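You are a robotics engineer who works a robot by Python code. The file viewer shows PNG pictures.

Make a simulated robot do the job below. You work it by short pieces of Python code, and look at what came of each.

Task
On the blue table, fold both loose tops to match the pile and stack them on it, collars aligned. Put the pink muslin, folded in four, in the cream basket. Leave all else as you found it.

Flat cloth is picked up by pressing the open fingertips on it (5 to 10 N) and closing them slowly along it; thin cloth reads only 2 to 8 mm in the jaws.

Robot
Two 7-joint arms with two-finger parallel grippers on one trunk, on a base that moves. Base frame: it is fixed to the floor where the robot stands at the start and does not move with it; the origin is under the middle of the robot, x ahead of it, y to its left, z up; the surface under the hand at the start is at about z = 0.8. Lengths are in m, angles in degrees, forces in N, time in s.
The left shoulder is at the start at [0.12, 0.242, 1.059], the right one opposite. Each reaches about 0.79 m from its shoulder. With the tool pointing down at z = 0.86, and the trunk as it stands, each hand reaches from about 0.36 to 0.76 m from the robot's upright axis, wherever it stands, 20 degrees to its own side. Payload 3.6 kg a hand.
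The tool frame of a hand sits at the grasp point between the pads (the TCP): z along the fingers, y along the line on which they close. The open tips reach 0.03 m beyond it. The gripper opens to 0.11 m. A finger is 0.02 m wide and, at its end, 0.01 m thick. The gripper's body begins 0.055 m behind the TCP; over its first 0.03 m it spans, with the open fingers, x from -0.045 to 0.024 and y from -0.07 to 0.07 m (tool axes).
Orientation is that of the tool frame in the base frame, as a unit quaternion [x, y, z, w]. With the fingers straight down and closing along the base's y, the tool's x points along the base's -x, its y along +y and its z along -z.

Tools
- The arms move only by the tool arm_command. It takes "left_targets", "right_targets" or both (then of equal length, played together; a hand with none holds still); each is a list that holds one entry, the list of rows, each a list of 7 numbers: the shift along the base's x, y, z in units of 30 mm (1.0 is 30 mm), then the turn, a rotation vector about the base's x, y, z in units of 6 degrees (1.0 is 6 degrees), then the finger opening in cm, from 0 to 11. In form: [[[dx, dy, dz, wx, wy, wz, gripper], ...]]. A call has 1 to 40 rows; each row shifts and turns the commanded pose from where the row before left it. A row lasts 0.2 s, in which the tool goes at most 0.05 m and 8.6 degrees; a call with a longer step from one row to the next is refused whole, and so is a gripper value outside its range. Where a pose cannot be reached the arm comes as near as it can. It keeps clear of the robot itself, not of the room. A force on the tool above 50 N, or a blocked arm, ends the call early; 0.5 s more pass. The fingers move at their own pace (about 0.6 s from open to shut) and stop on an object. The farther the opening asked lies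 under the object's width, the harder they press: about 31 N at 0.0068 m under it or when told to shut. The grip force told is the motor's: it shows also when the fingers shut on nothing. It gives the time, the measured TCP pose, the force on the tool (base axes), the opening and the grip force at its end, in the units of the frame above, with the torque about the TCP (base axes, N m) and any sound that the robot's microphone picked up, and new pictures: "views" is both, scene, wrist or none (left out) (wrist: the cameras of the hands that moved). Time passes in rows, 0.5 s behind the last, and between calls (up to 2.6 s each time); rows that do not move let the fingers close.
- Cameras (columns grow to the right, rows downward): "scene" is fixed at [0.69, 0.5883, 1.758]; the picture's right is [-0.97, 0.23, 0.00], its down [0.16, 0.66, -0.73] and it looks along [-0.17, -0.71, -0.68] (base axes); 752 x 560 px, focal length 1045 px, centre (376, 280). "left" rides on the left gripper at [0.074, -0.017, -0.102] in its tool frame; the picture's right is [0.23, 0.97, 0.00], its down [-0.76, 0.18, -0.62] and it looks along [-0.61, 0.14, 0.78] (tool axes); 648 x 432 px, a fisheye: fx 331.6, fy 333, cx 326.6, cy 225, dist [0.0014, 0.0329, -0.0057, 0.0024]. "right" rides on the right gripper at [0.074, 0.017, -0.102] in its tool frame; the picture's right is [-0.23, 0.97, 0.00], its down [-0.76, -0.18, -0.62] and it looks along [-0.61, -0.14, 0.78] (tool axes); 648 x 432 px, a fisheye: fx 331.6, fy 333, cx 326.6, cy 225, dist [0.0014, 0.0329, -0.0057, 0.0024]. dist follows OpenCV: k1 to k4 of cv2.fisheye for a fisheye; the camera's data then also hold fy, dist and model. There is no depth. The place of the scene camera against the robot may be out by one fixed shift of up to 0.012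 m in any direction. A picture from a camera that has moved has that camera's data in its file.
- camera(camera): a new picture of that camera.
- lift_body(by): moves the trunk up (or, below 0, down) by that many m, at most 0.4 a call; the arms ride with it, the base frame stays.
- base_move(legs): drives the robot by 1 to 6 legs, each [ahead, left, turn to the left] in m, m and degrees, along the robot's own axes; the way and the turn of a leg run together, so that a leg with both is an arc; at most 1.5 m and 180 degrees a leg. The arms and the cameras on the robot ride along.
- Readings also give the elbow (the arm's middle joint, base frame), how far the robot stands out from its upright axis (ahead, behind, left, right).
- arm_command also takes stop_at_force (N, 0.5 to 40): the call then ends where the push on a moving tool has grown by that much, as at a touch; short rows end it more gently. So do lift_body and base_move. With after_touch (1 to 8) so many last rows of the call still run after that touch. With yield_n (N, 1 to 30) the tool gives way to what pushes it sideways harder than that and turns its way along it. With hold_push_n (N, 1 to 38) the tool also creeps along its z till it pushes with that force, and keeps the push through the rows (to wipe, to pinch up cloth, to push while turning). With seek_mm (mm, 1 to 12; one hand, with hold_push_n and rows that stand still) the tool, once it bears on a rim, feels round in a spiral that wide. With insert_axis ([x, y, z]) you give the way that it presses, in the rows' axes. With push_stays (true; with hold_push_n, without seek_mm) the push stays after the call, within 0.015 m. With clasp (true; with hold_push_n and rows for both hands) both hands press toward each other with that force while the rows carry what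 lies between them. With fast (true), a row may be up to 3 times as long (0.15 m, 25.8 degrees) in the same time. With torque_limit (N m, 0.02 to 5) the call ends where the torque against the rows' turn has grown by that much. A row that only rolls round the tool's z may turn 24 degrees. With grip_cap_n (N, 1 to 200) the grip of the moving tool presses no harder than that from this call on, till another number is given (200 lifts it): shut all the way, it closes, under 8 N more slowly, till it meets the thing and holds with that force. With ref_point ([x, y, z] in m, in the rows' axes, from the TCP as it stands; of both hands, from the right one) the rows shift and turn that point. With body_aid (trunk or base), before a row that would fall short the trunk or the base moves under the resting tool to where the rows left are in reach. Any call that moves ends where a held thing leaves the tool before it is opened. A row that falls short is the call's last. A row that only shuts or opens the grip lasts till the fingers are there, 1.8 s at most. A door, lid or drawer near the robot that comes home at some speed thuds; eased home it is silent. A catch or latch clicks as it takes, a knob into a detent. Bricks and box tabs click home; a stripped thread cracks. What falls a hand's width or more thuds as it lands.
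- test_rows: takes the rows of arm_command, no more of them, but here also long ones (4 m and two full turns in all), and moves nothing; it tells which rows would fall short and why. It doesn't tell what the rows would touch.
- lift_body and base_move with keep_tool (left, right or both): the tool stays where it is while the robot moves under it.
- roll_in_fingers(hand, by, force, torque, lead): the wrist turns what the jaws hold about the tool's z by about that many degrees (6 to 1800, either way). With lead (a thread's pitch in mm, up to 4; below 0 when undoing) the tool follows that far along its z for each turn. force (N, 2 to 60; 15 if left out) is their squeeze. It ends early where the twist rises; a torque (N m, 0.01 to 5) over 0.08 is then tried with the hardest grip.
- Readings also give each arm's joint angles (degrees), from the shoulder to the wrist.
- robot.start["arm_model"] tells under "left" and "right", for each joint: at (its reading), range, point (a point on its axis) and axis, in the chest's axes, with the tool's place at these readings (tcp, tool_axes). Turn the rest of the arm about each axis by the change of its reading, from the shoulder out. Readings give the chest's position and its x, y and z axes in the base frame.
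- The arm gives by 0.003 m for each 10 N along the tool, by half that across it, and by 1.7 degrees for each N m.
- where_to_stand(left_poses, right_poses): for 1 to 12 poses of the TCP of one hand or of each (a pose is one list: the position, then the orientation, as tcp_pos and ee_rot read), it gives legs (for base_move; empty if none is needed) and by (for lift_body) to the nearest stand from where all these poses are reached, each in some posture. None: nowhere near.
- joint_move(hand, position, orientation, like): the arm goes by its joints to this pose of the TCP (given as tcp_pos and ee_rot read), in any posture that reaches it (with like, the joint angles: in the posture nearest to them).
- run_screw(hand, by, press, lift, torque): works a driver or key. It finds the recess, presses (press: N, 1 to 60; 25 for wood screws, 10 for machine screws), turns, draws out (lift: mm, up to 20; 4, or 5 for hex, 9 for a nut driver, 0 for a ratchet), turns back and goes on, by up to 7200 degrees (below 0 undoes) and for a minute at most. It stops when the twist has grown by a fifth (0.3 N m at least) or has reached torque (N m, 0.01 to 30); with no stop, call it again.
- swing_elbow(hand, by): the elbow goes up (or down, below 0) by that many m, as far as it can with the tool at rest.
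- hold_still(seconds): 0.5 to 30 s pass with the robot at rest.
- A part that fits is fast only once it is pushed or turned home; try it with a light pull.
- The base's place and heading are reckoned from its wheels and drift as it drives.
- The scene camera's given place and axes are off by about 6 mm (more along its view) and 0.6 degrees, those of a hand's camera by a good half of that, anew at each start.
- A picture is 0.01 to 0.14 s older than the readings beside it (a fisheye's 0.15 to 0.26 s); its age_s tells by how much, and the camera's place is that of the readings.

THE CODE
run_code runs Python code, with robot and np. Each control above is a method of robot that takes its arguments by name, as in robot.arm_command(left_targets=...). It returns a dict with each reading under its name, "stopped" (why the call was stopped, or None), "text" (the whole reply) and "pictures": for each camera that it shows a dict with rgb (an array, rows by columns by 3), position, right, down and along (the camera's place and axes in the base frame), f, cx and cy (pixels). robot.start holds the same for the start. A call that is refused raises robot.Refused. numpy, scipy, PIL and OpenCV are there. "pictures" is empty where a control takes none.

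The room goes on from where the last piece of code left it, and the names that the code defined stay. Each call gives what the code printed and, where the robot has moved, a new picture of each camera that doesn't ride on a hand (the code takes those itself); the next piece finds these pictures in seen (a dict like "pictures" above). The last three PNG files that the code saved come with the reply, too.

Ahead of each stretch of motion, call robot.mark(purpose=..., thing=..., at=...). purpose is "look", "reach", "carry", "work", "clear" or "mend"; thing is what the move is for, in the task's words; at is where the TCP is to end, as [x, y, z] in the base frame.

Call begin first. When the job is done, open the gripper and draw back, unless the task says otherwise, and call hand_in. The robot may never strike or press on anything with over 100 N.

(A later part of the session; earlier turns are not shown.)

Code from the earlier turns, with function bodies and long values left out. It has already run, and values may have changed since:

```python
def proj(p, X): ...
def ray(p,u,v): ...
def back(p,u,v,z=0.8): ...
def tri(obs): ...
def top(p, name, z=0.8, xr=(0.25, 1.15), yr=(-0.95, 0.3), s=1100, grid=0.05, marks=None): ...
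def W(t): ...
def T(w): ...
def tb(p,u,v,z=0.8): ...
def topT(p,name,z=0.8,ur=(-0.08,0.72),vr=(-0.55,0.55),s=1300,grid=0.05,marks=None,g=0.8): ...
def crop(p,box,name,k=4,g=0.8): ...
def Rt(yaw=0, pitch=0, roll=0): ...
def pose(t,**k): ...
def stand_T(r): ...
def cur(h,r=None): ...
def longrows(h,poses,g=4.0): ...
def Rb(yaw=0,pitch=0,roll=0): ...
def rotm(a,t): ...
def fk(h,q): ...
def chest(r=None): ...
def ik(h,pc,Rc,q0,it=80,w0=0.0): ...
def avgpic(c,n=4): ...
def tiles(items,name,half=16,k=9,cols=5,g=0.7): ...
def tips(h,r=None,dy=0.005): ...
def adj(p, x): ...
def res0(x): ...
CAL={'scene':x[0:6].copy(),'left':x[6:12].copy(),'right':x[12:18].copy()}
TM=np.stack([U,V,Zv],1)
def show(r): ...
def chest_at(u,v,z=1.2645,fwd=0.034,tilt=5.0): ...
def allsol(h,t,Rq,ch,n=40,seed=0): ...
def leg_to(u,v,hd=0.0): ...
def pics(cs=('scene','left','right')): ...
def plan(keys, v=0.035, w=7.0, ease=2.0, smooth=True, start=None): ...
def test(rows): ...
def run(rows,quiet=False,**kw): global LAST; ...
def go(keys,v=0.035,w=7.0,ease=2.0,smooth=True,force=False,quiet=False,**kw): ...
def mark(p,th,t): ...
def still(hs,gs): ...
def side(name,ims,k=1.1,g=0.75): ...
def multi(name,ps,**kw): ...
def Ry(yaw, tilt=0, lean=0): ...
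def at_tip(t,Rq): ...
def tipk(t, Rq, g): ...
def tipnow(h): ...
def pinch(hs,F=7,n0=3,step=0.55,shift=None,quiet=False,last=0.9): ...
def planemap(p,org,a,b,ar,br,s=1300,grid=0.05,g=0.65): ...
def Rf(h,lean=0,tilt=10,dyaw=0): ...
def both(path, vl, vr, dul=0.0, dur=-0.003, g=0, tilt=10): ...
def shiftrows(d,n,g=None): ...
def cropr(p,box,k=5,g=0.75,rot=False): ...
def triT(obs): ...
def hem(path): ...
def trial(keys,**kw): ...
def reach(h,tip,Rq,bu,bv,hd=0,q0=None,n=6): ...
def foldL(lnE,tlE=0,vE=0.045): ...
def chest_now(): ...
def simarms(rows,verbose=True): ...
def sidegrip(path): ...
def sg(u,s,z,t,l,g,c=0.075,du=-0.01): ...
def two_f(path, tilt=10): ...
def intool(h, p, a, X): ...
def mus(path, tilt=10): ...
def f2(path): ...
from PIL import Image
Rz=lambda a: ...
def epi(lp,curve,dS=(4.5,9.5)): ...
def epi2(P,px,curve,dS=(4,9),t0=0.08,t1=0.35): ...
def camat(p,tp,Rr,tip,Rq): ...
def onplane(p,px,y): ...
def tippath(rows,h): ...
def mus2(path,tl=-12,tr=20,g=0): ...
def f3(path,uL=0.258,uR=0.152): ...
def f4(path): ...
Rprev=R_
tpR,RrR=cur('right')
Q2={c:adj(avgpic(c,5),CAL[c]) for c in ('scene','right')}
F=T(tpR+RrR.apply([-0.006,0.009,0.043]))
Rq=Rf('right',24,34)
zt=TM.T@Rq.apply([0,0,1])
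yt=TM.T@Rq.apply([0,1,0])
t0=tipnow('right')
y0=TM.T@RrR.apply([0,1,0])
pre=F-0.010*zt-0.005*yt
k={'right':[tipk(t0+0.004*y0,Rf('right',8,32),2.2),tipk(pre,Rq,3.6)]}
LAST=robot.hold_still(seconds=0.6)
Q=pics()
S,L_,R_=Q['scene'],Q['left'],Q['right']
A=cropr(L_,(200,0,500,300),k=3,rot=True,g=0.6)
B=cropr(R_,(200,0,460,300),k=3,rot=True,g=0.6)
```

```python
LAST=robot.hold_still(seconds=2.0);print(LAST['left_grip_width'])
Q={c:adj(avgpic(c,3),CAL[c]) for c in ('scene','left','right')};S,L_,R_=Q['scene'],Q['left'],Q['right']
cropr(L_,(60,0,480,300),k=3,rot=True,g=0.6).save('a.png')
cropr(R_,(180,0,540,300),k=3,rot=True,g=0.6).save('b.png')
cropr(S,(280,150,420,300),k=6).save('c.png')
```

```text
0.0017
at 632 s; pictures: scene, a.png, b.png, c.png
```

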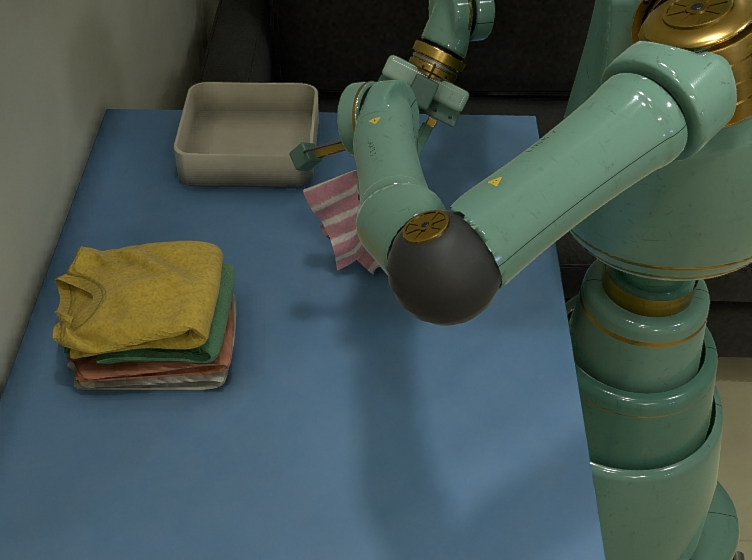

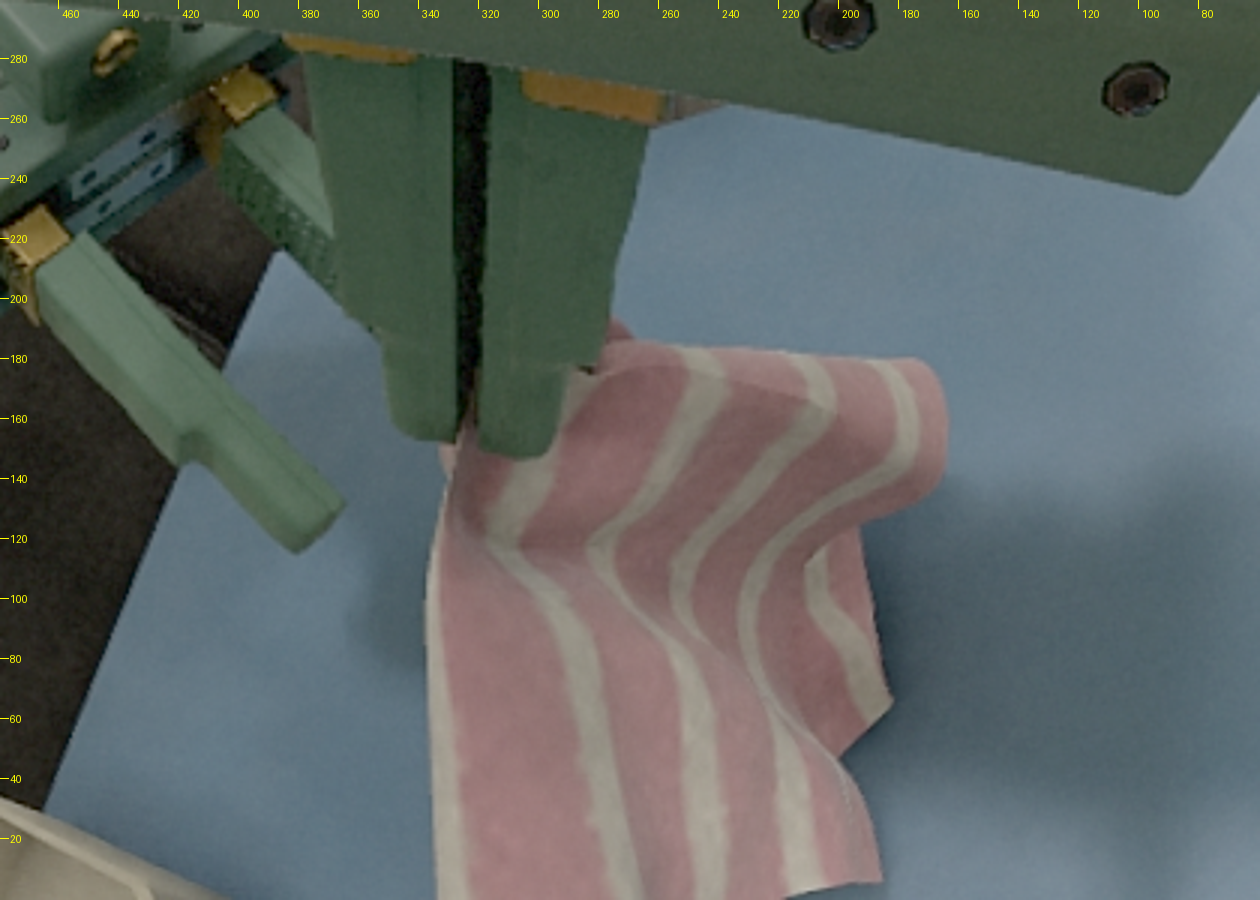

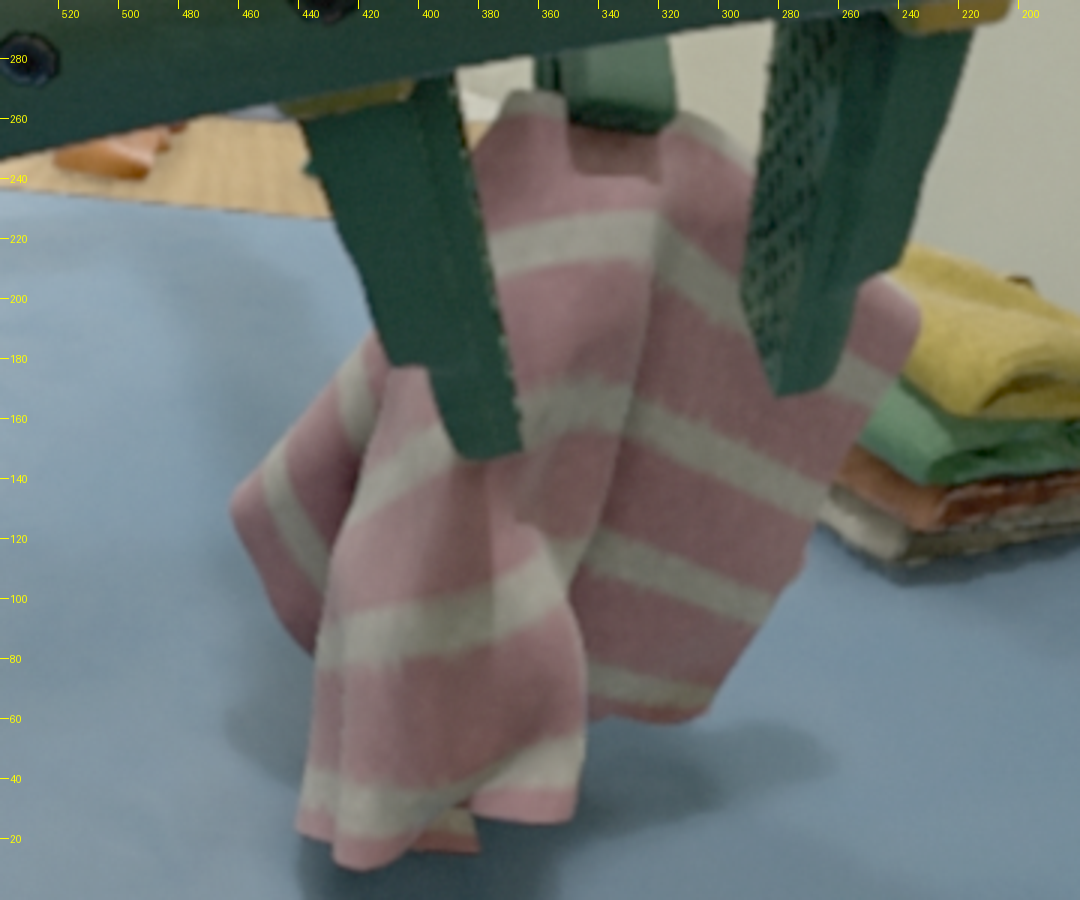

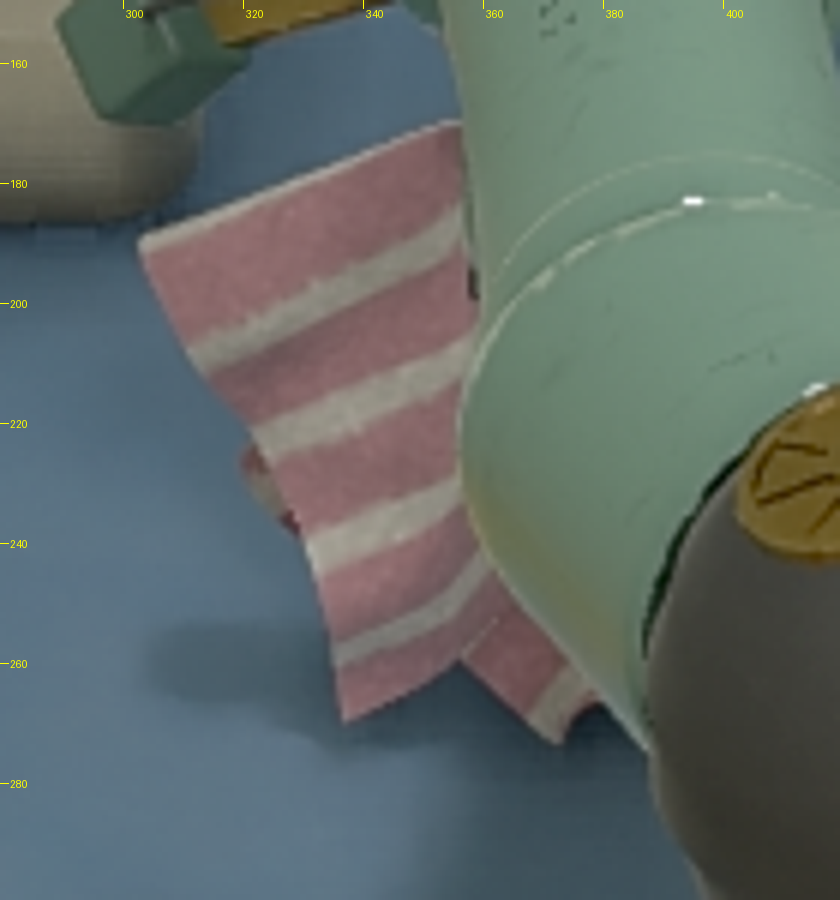

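```python
Lc=dict(L_);Lc['position']=np.asarray(L_['position'])+TM@np.array([-0.009,-0.002,0])
Sc=lambda x,y:(S,x+4.5,y+8)
ap=tipnow('left')-[0.009,0.002,0];print('apex',ap)
def tr(nm,obs):
    X,r=triT(obs);print(nm,X,np.round(r,0).tolist(),'r',np.linalg.norm(X-ap).round(3))
tr('spine end',[Sc(303,190),(R_,233,197)])
tr('low fold end',[(R_,461,131),(Lc,172,177)])
tr('low fold st1',[(R_,447,150),(Lc,186,180)])
tr('low fold st2',[(R_,420,181),(Lc,213,181)])
tr('outer low corner',[Sc(337,269.5),(Lc,186,6)])
tr('inner corner',[Sc(372,273),(Lc,182,65)])
tr('top outer corner',[Sc(325,240),(R_,304,62)])
for nm,px in (('top fold end',(438,21)),('top st1',(436,37)),('top st2',(432,84)),('top st3',(420,130)),('ridge st4',(322,222)),('ridge st3',(330,163)),('bulge',(347,60))):
    d=ray(R_,*px);d/=np.linalg.norm(d);o=np.asarray(R_['position'])
    print(nm,[(T(o+t*d).round(3).tolist(),round(float(np.linalg.norm(T(o+t*d)-ap)),3)) for t in (0.17,0.19,0.21,0.23)])
```

```text
apex [ 0.2364 -0.0731  0.9594]
spine end [ 0.3317 -0.0694  0.9291] [[1.0, 1.0], [-2.0, 1.0]] r 0.1
low fold end [ 0.177  -0.0379  0.8578] [[-1.0, -1.0], [-0.0, 2.0]] r 0.123
low fold st1 [ 0.1852 -0.0423  0.876 ] [[-1.0, -0.0], [-0.0, 1.0]] r 0.103
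low fold st2 [ 0.1996 -0.0497  0.9029] [[-0.0, -0.0], [-0.0, 0.0]] r 0.071
outer low corner [ 0.2902 -0.0497  0.8136] [[1.0, -0.0], [-0.0, -2.0]] r 0.157
inner corner [ 0.2445 -0.056   0.8027] [[1.0, -0.0], [-0.0, -2.0]] r 0.158
top outer corner [ 0.299  -0.0852  0.8253] [[8.0, 4.0], [-15.0, 4.0]] r 0.148
top fold end [([0.179, -0.135, 0.854], 0.135), ([0.182, -0.122, 0.839], 0.141), ([0.184, -0.109, 0.824], 0.149), ([0.186, -0.096, 0.809], 0.16)]
top st1 [([0.181, -0.129, 0.86], 0.127), ([0.184, -0.116, 0.845], 0.133), ([0.186, -0.102, 0.831], 0.141), ([0.189, -0.088, 0.817], 0.151)]
top st2 [([0.185, -0.114, 0.877], 0.105), ([0.188, -0.099, 0.865], 0.109), ([0.191, -0.083, 0.852], 0.117), ([0.194, -0.068, 0.84], 0.127)]
top st3 [([0.191, -0.102, 0.897], 0.082), ([0.195, -0.085, 0.887], 0.085), ([0.199, -0.068, 0.876], 0.091), ([0.203, -0.051, 0.866], 0.101)]
ridge st4 [([0.237, -0.098, 0.947], 0.028), ([0.246, -0.081, 0.943], 0.02), ([0.255, -0.064, 0.939], 0.029), ([0.264, -0.046, 0.935], 0.046)]
ridge st3 [([0.235, -0.107, 0.918], 0.053), ([0.243, -0.091, 0.911], 0.052), ([0.252, -0.074, 0.903], 0.058), ([0.261, -0.058, 0.896], 0.07)]
bulge [([0.224, -0.132, 0.873], 0.105), ([0.232, -0.119, 0.86], 0.109), ([0.239, -0.105, 0.847], 0.116), ([0.247, -0.092, 0.835], 0.127)]
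at 632 s; pictures: none, as the robot has not moved
```

```python
RL0=cur('left')[1]
Rg=Rf('right',0,55,-10)
k={'left':[tipk([0.262,-0.066,0.983],Rz(15)*RL0,0),tipk([0.285,-0.062,0.987],Rz(48)*RL0,0),tipk([0.305,-0.06,0.987],Rz(80)*RL0,0)],
   'right':[tipk([0.225,-0.148,0.955],Rf('right',18,40,-3),5.0),tipk([0.25,-0.152,0.962],Rf('right',8,48,-7),6.5),tipk([0.281,-0.138,0.957],Rg,7.5)]}
rows=plan(k,v=0.015,w=4.5,ease=3);simarms(rows);test(rows)
k2={'left':k['left']+[k['left'][-1]],'right':k['right']+[tipk([0.291,-0.085,0.92],Rg,7.5)]}
rows=plan(k2,v=0.02,w=6,ease=3);simarms(rows);test(rows)
```

```text
min arm-arm 0.094 at row 1 [ 0.24 -0.05  0.98] [ 0.22 -0.14  0.96]
test 21 rows (x1): every row is in reach
min arm-arm 0.090 at row 20 [ 0.29 -0.06  1.01] [ 0.29 -0.11  0.94]
test 20 rows (x1): every row is in reach
at 632 s; pictures: scene
```

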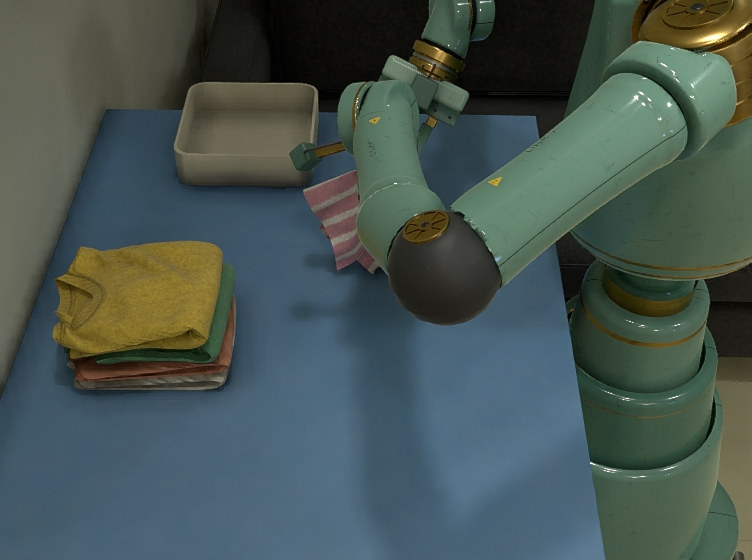

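```python
mark('mend','pink muslin',[0.291,-0.085,0.92])
go(k,v=0.015,w=4.5,ease=3,quiet=True)
LAST=robot.hold_still(seconds=1.5);print(LAST['left_grip_width'])
Q={c:adj(avgpic(c,3),CAL[c]) for c in ('scene','left','right')};S,L_,R_=Q['scene'],Q['left'],Q['right']
cropr(L_,(100,0,520,300),k=3,rot=True,g=0.6).save('a.png')
cropr(R_,(140,0,520,300),k=3,rot=True,g=0.6).save('b.png')
cropr(S,(260,130,420,300),k=6).save('c.png')
```

```text
test 21 rows (x1): every row is in reach
0.0017
at 638 s; pictures: scene, a.png, b.png, c.png
```

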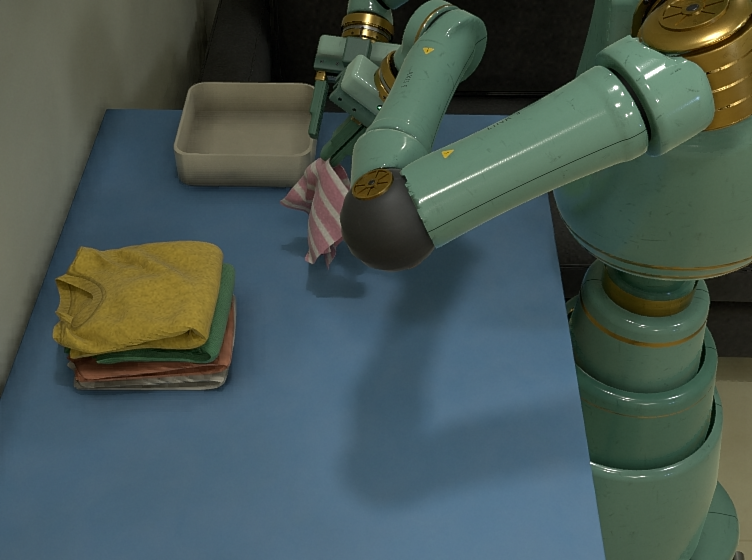

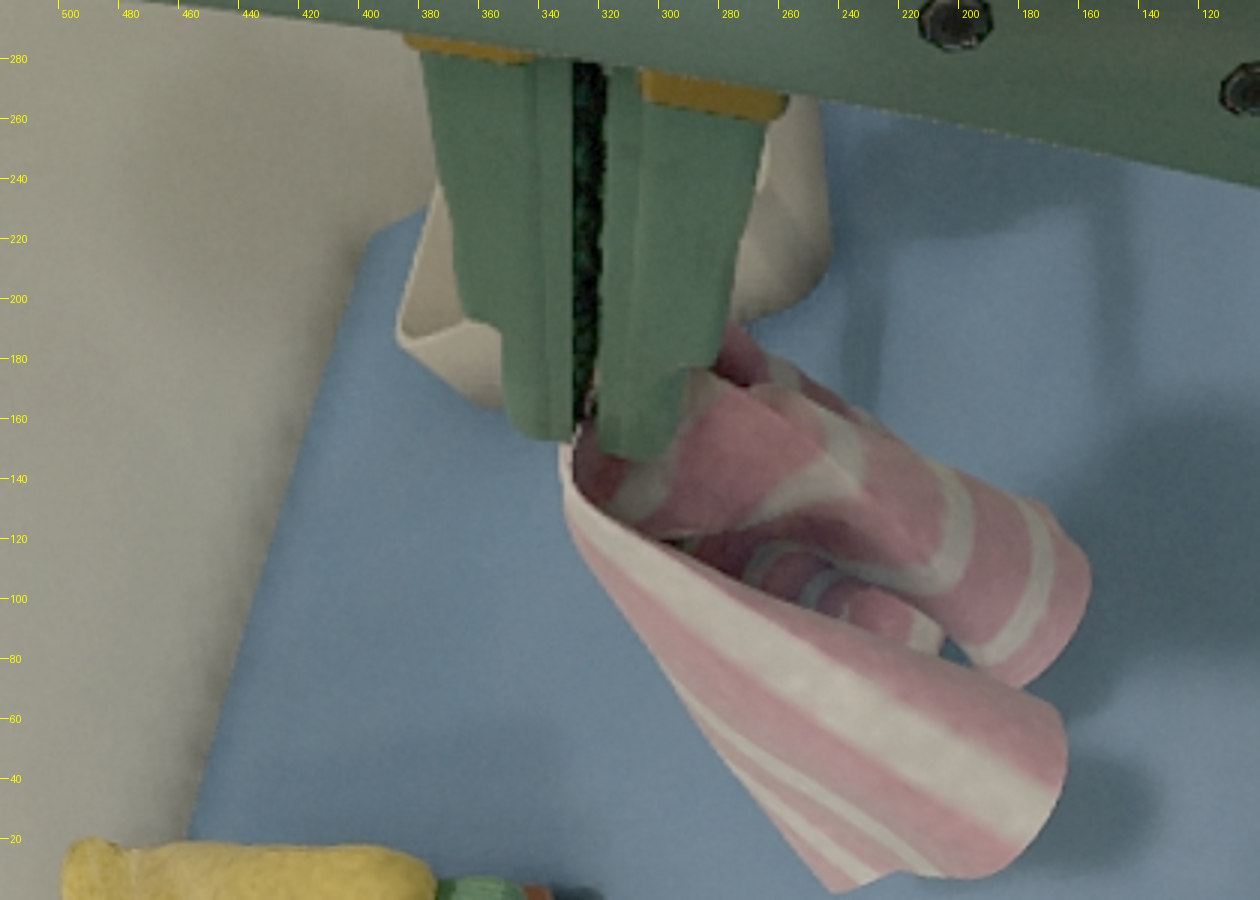

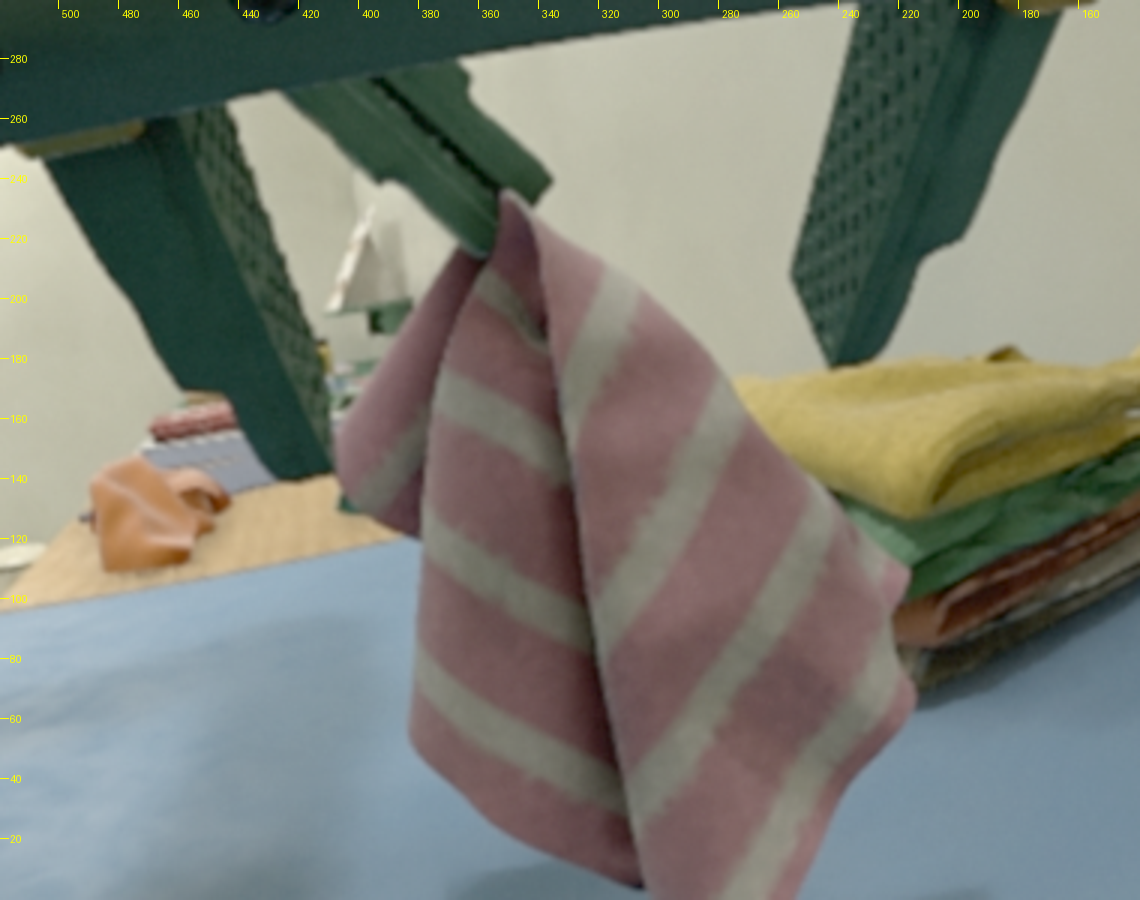

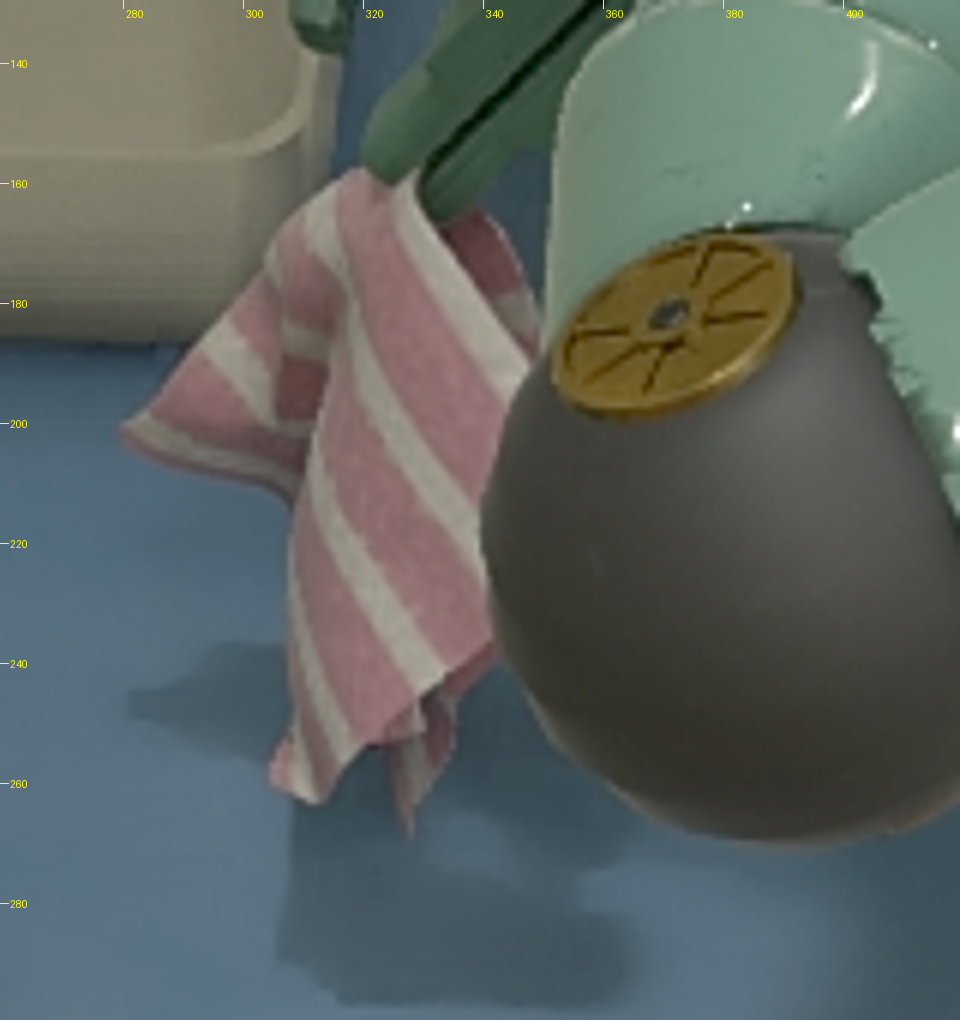

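```python
RL1=cur('left')[1]
for zL,ln in ((1.15,38),(1.15,25),(1.13,25)):
    k={'left':[tipk([0.305,-0.04,zL],Ry(-96,0,ln),0)],'right':[tipk([0.285,-0.135,zL-0.165],Rf('right',0,100,-5),3.2)]}
    rows=plan(k,v=0.02,w=5);simarms(rows);test(rows)
    k2={'left':k['left']*2,'right':k['right']+[tipk([0.29,-0.04,zL-0.14],Rf('right',0,108,-5),3.2)]}
    rows=plan(k2,v=0.02,w=5);test(rows)
print(reach('right',[0.29,-0.04,1.0],Rf('right',0,108,-5),-0.13,-0.097,-5.7))
```

```text
min arm-arm 0.112 at row 1 [ 0.29 -0.06  1.01] [ 0.28 -0.16  0.97]
test 12 rows (x1): every row is in reach
test 17 rows (x1): every row is in reach
min arm-arm 0.112 at row 1 [ 0.29 -0.06  1.02] [ 0.28 -0.16  0.97]
test 12 rows (x1): every row is in reach
test 17 rows (x1): every row is in reach
min arm-arm 0.112 at row 1 [ 0.29 -0.06  1.01] [ 0.28 -0.16  0.97]
test 12 rows (x1): every row is in reach
test 17 rows (x1): every row is in reach
(array([ 28.,  12., -47.,  77., 159., -64., -93.]), np.float64(0.0))
at 638 s; pictures: scene
```

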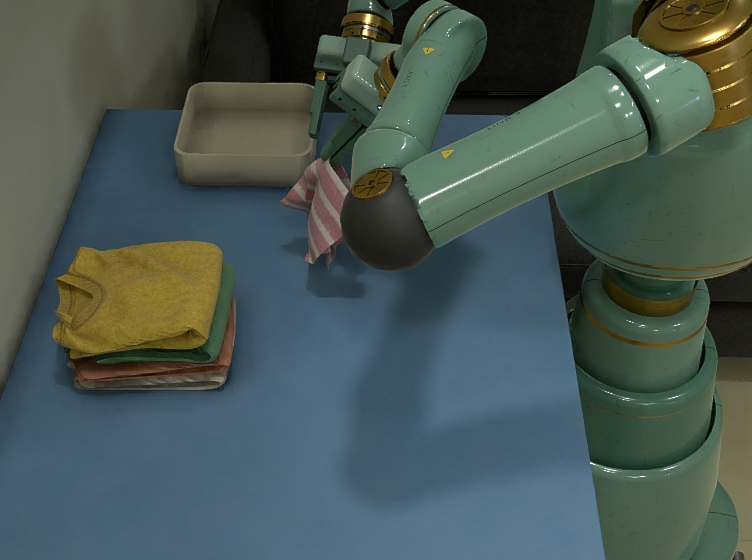

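```python
mark('mend','pink muslin',[0.29,-0.04,1.0])
k={'left':[tipk([0.305,-0.04,1.15],Ry(-96,0,32),0)],'right':[tipk([0.287,-0.125,0.975],Rf('right',0,98,-5),4.0)]}
go(k,v=0.02,w=5,ease=3,quiet=True)
LAST=robot.hold_still(seconds=1.5);print(LAST['left_grip_width'])
Q={c:adj(avgpic(c,3),CAL[c]) for c in ('scene','left','right')};S,L_,R_=Q['scene'],Q['left'],Q['right']
cropr(L_,(100,0,420,240),k=3,rot=True,g=0.6).save('a.png')
cropr(R_,(200,60,460,300),k=4,rot=True,g=0.6).save('b.png')
cropr(S,(250,20,410,200),k=6).save('c.png')
```

```text
test 12 rows (x1): every row is in reach
0.0017
at 643 s; pictures: scene, a.png, b.png, c.png
```

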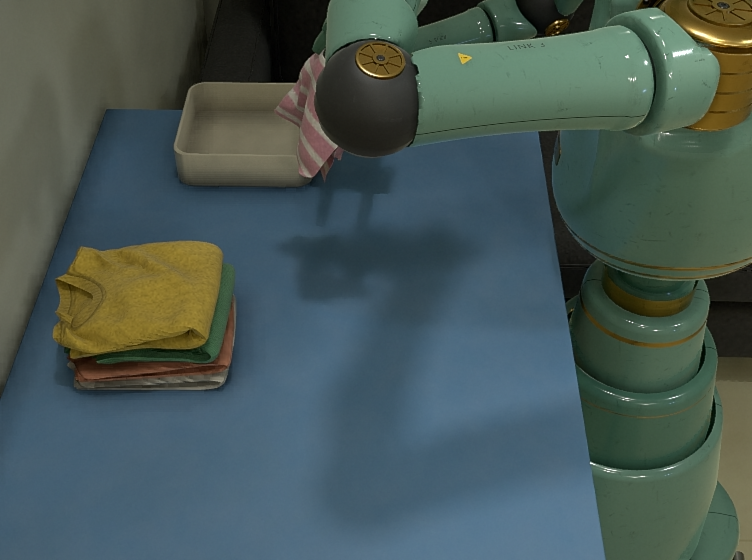

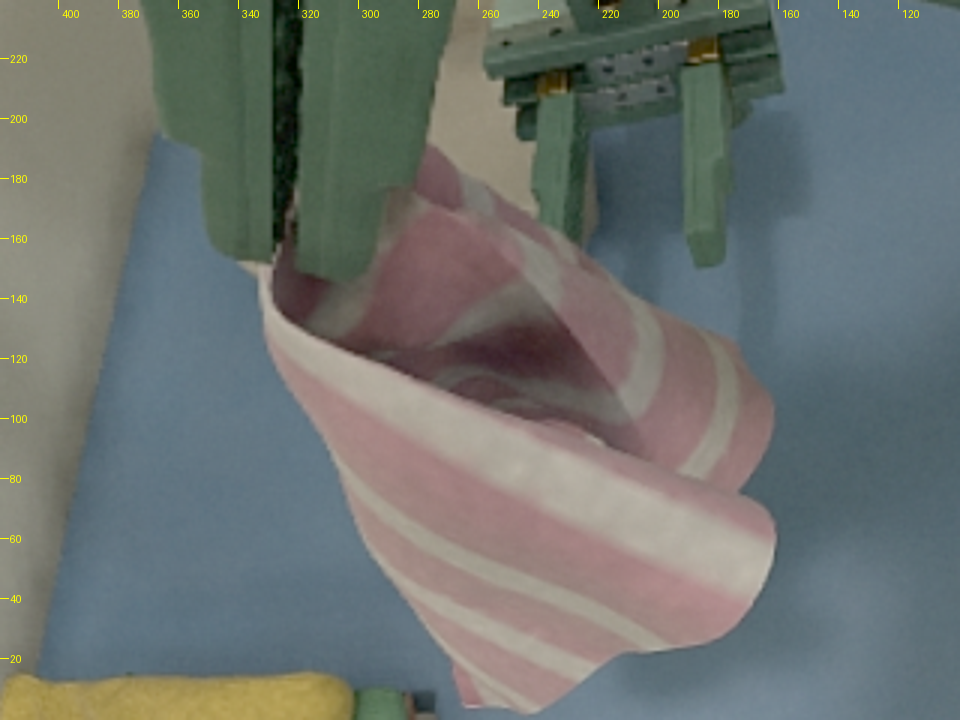

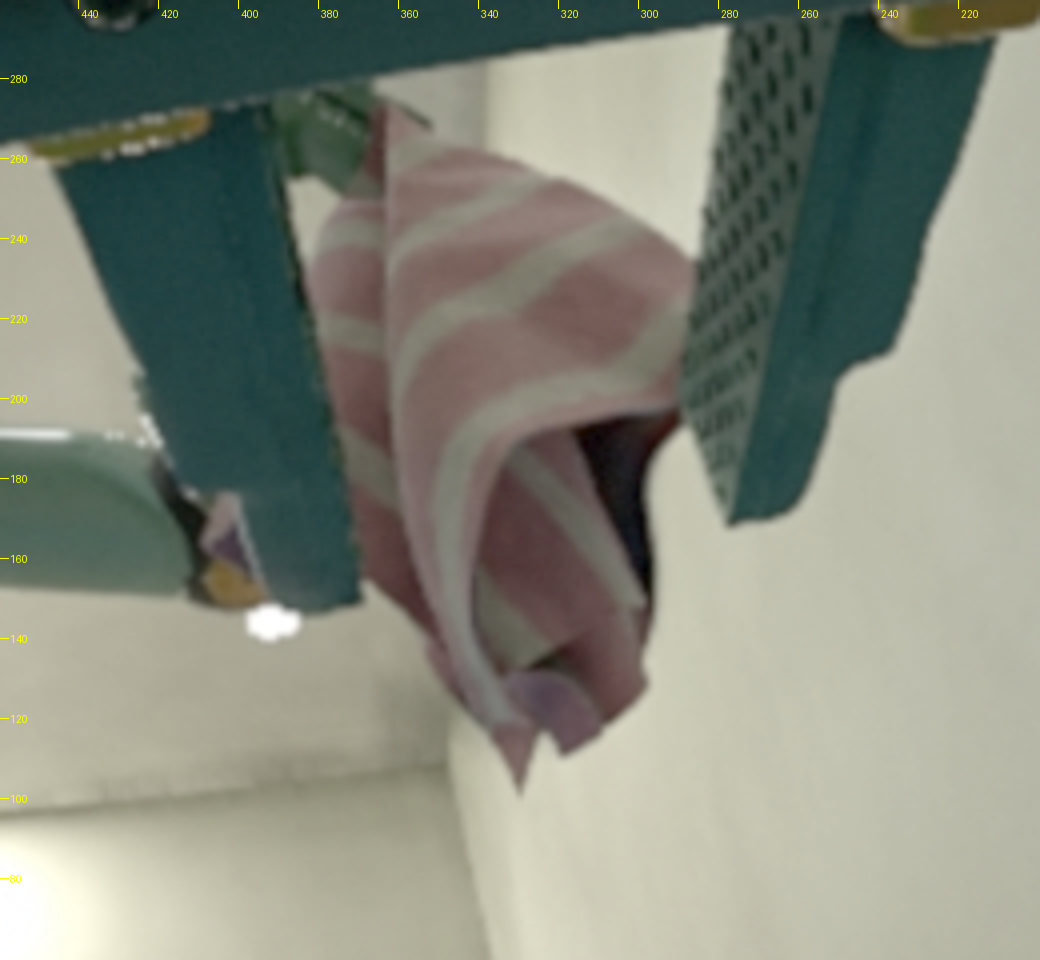

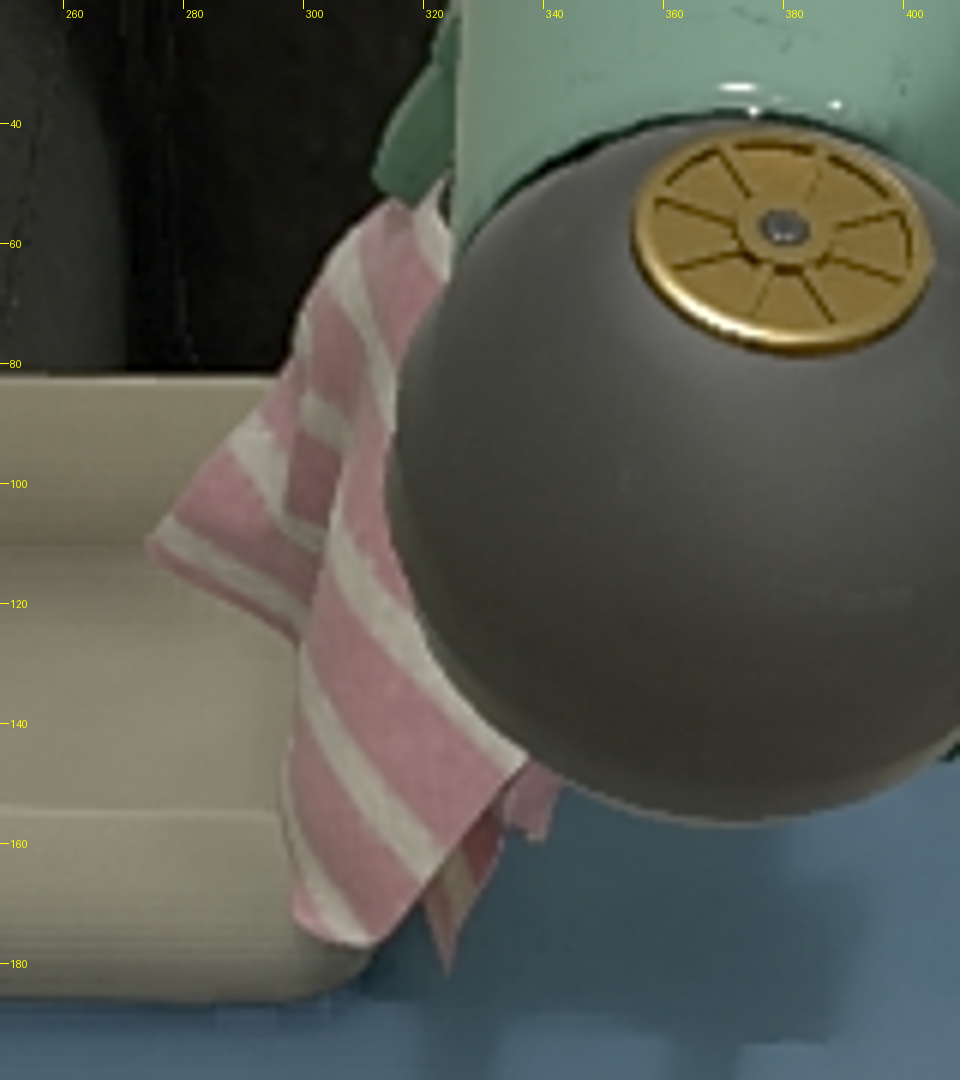

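```python
ap=tipnow('left')-[0.009,0.002,0];tpR,RrR=cur('right')
Sc=lambda x,y:(S,x+4.5,y+8)
tr('K1',[Sc(324,182),(R_,329.5,101)])
tr('K3?',[Sc(339,160),(R_,319,111)])
tr('K2?',[Sc(339,160),(R_,334,117)])
tr('K4',[Sc(299,173),(R_,298,128)])
for nm,px in (('K2',(334,117)),('e1',(341,150)),('e2',(338,180)),('e3',(325,192)),('K3',(319,111))):
    d=ray(R_,*px);d/=np.linalg.norm(d);o=np.asarray(R_['position'])
    print(nm,[(T(o+t*d).round(3).tolist(),round(float(np.linalg.norm(T(o+t*d)-ap)),3),(proj(S,o+t*d)-[4.5,8]).round(0).tolist()) for t in (0.19,0.21,0.23,0.25)])
Q2={c:adj(avgpic(c,6),CAL[c]) for c in ('right',)}
cropr(Q2['right'],(285,90,385,210),k=9,rot=True,g=0.55).save('b.png')
```

```text
K1 [0.2985 0.0048 1.0021] [[1.0, 1.0], [-2.0, 2.0]] r 0.155
K3? [ 0.288  -0.0975  0.9565] [[0.0, 0.0], [-1.0, 1.0]] r 0.201
K2? [ 0.2859 -0.0712  0.9761] [[1.0, 1.0], [-1.0, 2.0]] r 0.176
K4 [0.3287 0.0061 1.0195] [[-1.0, -2.0], [1.0, -2.0]] r 0.142
K2 [([0.284, -0.078, 0.971], 0.182, [342.0, 161.0]), ([0.287, -0.06, 0.981], 0.17, [339.0, 163.0]), ([0.289, -0.043, 0.99], 0.16, [336.0, 166.0]), ([0.292, -0.026, 1.0], 0.151, [332.0, 169.0])]
e1 [([0.283, -0.088, 0.988], 0.169, [342.0, 145.0]), ([0.286, -0.071, 0.999], 0.154, [340.0, 146.0]), ([0.288, -0.055, 1.01], 0.14, [337.0, 146.0]), ([0.291, -0.039, 1.021], 0.128, [334.0, 147.0])]
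e2 [([0.287, -0.098, 1.001], 0.16, [339.0, 131.0]), ([0.29, -0.083, 1.013], 0.143, [336.0, 130.0]), ([0.293, -0.068, 1.026], 0.127, [333.0, 129.0]), ([0.296, -0.052, 1.038], 0.112, [329.0, 128.0])]
e3 [([0.295, -0.103, 1.004], 0.158, [333.0, 126.0]), ([0.299, -0.088, 1.017], 0.14, [329.0, 125.0]), ([0.303, -0.073, 1.03], 0.124, [324.0, 123.0]), ([0.307, -0.059, 1.043], 0.109, [320.0, 121.0])]
K3 [([0.292, -0.077, 0.967], 0.187, [335.0, 164.0]), ([0.295, -0.059, 0.976], 0.175, [332.0, 167.0]), ([0.298, -0.042, 0.984], 0.165, [328.0, 170.0]), ([0.302, -0.024, 0.993], 0.157, [324.0, 174.0])]
at 643 s; pictures: b.png
```

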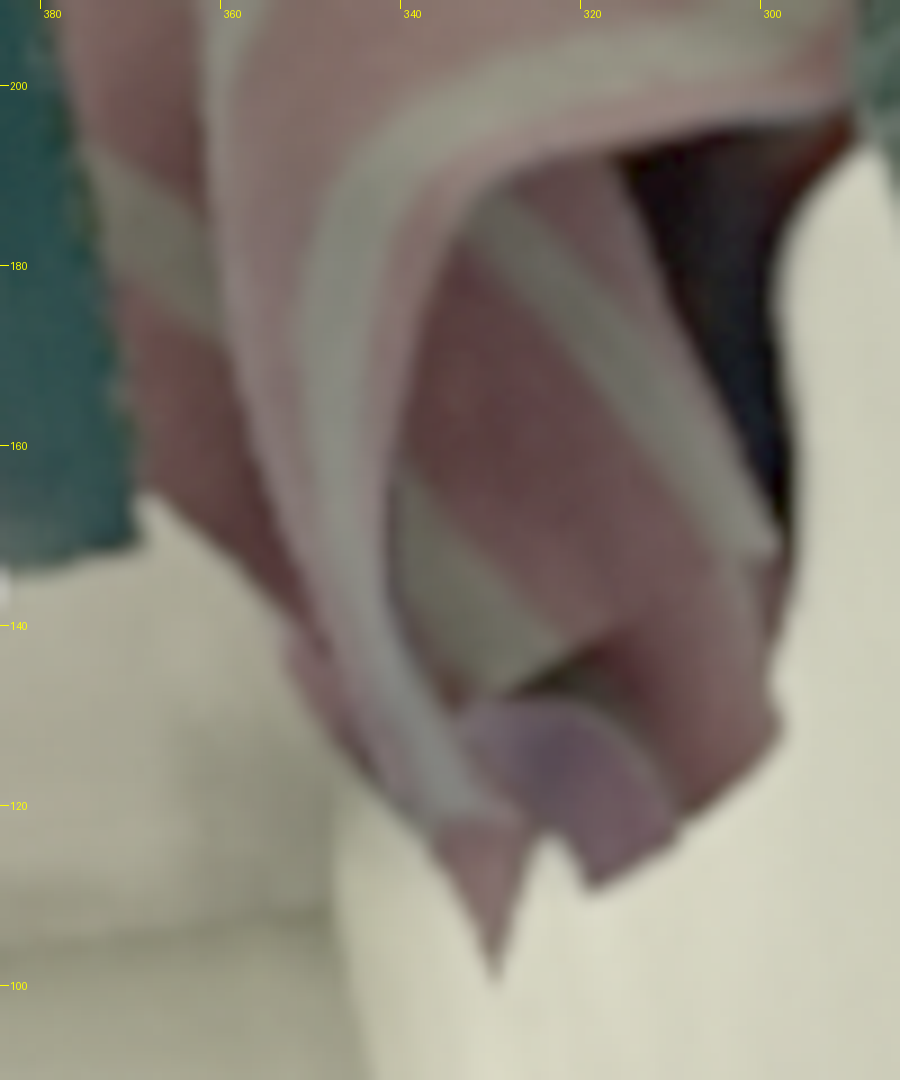

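```python
Rprev=R_
Rg=Rf('right',0,108,-5)
go({'right':[tipk([0.2815,-0.102,0.984],Rg,2.6)]},v=0.012,w=5,quiet=True)
LAST=robot.hold_still(seconds=0.5)
Q={c:adj(avgpic(c,5),CAL[c]) for c in ('scene','left','right')};S,L_,R_=Q['scene'],Q['left'],Q['right']
cropr(R_,(250,50,410,230),k=6,rot=True,g=0.55).save('b.png')
cropr(S,(300,120,370,195),k=10).save('c.png')
```

```text
test 5 rows (x1): every row is in reach
at 645 s; pictures: scene, b.png, c.png
```

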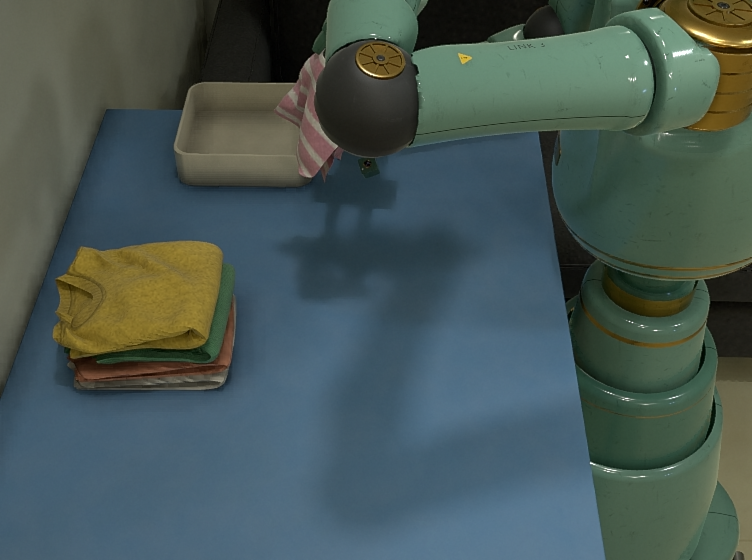

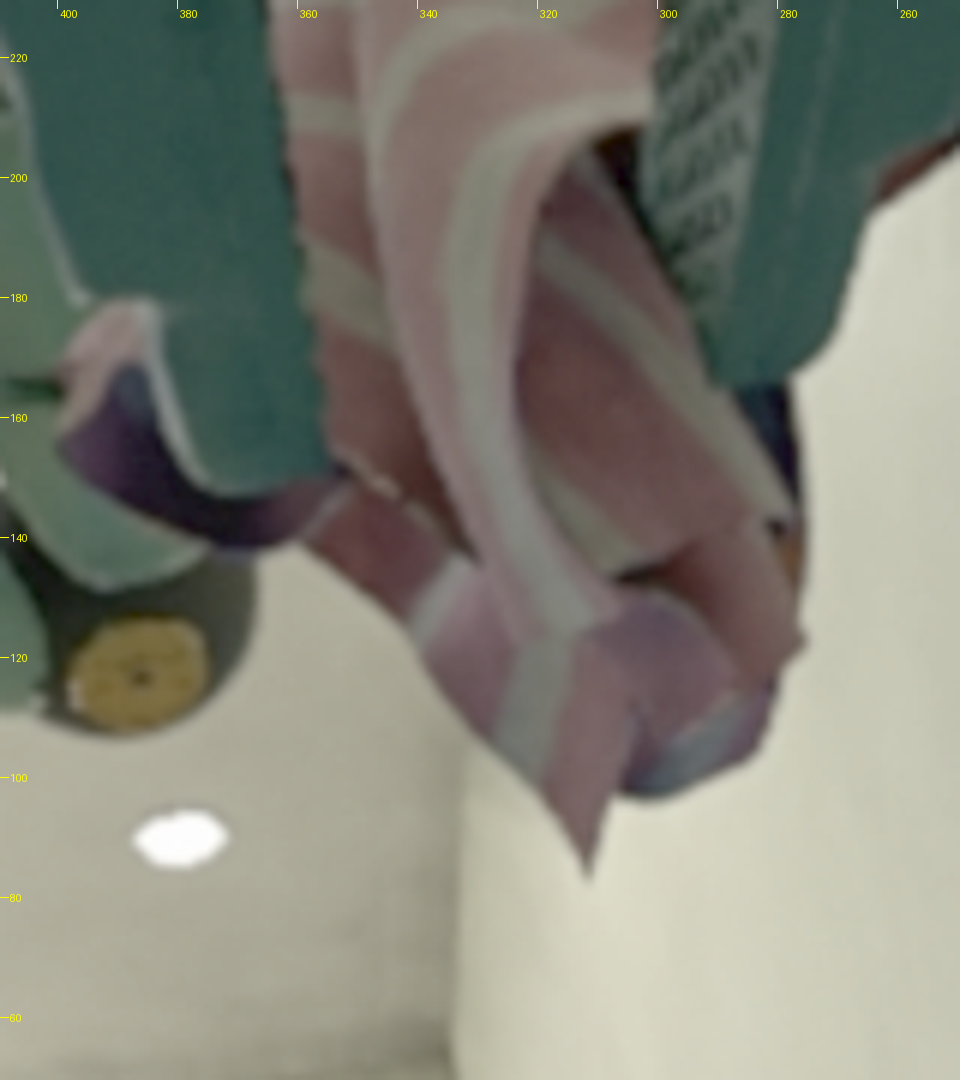

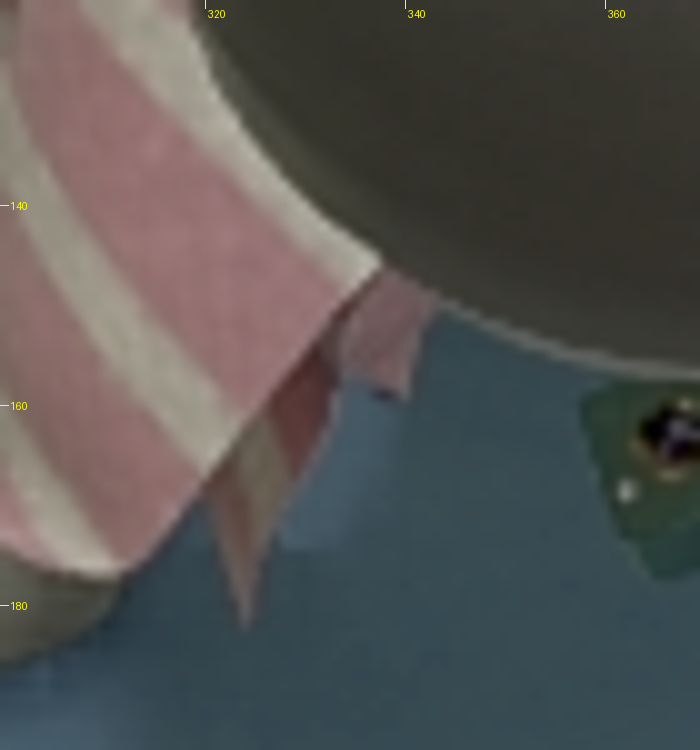

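```python
tpR,RrR=cur('right')
def trt(nm,obs):
    X,r=triT(obs);print(nm,X,np.round(r,0).tolist(),'r',np.linalg.norm(X-ap).round(3),'tool',np.round(RrR.inv().apply(W(X)-tpR),3),(proj(S,W(X))-[4.5,8]).round(0))
trt('B lip',[(Rprev,326,119.5),(R_,307,129)])
trt('B stripe',[(Rprev,333,119),(R_,315,125)])
trt('e3',[(Rprev,325,192),(R_,311,207)])
trt('A tip',[(Rprev,319,111),(R_,296,106)])
trt('A top',[(Rprev,322,132),(R_,302,131)])
trt('K1',[(Rprev,329.5,101),(R_,311.5,83)])
trt('st end',[(Rprev,328,133),(R_,307,134)])
print(T(Rprev['position']),T(R_['position']))
for px in ((307,129),(315,125),(324,160),(322,190),(311,207)):
    d=ray(R_,*px);d/=np.linalg.norm(d);o=np.asarray(R_['position'])
    print(px,[np.round(RrR.inv().apply(o+t*d-tpR),3).tolist() for t in (0.15,0.165,0.18,0.195)])
```

```text
B lip [ 0.2862 -0.091   0.9649] [[0.0, 0.0], [-0.0, -0.0]] r 0.192 tool [ 0.022 -0.004  0.034] [340. 158.]
B stripe [ 0.2838 -0.0842  0.969 ] [[0.0, 0.0], [-0.0, -0.0]] r 0.186 tool [ 0.02  -0.001  0.041] [342. 159.]
e3 [ 0.2937 -0.1067  1.0012] [[1.0, 0.0], [-2.0, -0.0]] r 0.162 tool [-0.017 -0.013  0.031] [334. 127.]
A tip [ 0.2961 -0.0575  0.976 ] [[-1.0, -0.0], [2.0, 0.0]] r 0.174 tool [ 0.022 -0.011  0.07 ] [331. 168.]
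A top [ 0.2956 -0.0663  0.9867] [[-0.0, -0.0], [0.0, 0.0]] r 0.165 tool [ 0.009 -0.011  0.065] [331. 156.]
K1 [ 0.2952 -0.0067  0.9951] [[-0.0, -0.0], [0.0, 0.0]] r 0.159 tool [ 0.019 -0.005  0.124] [329. 182.]
st end [ 0.2914 -0.0724  0.9843] [[-1.0, -0.0], [1.0, 0.0]] r 0.168 tool [ 0.009 -0.007  0.058] [335. 155.]
[ 0.259  -0.2434  0.8815] [ 0.2559 -0.2017  0.8721]
(307, 129) [[0.021, -0.004, 0.036], [0.015, -0.006, 0.05], [0.01, -0.008, 0.064], [0.005, -0.01, 0.078]]
(315, 125) [[0.022, -0.0, 0.037], [0.016, -0.002, 0.051], [0.011, -0.004, 0.065], [0.006, -0.005, 0.079]]
(324, 160) [[0.007, 0.001, 0.03], [-0.0, -0.001, 0.044], [-0.007, -0.003, 0.057], [-0.014, -0.004, 0.07]]
(322, 190) [[-0.004, -0.003, 0.024], [-0.012, -0.005, 0.036], [-0.02, -0.007, 0.049], [-0.028, -0.009, 0.061]]
(311, 207) [[-0.009, -0.009, 0.019], [-0.018, -0.012, 0.031], [-0.026, -0.015, 0.043], [-0.035, -0.017, 0.055]]
at 645 s; pictures: none, as the robot has not moved
```

```python
t0=tipnow('right');M=TM.T@RrR.as_matrix()
go({'right':[tipk(t0+M@[0.008,-0.001,0.006],Rg,2.4),tipk(t0+M@[0.010,-0.001,0.019],Rg,2.0)]},v=0.008,quiet=True)
Q=pics(('right',));A=cropr(Q['right'],(250,70,410,230),k=5,rot=True,g=0.55)
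r=run({'right':[[0,0,0,0,0,0,g] for g in (1.4,0.9,0,0)]},quiet=True);print(r['right_grip_width'],r['right_finger_force'])
Q=pics(('right',));B=cropr(Q['right'],(250,70,410,230),k=5,rot=True,g=0.55)
Image.fromarray(np.concatenate([np.array(A),np.array(B)],1)).save('b.png')
```

```text
test 5 rows (x1): every row is in reach
0.0017 16.8
at 652 s; pictures: scene, b.png
```

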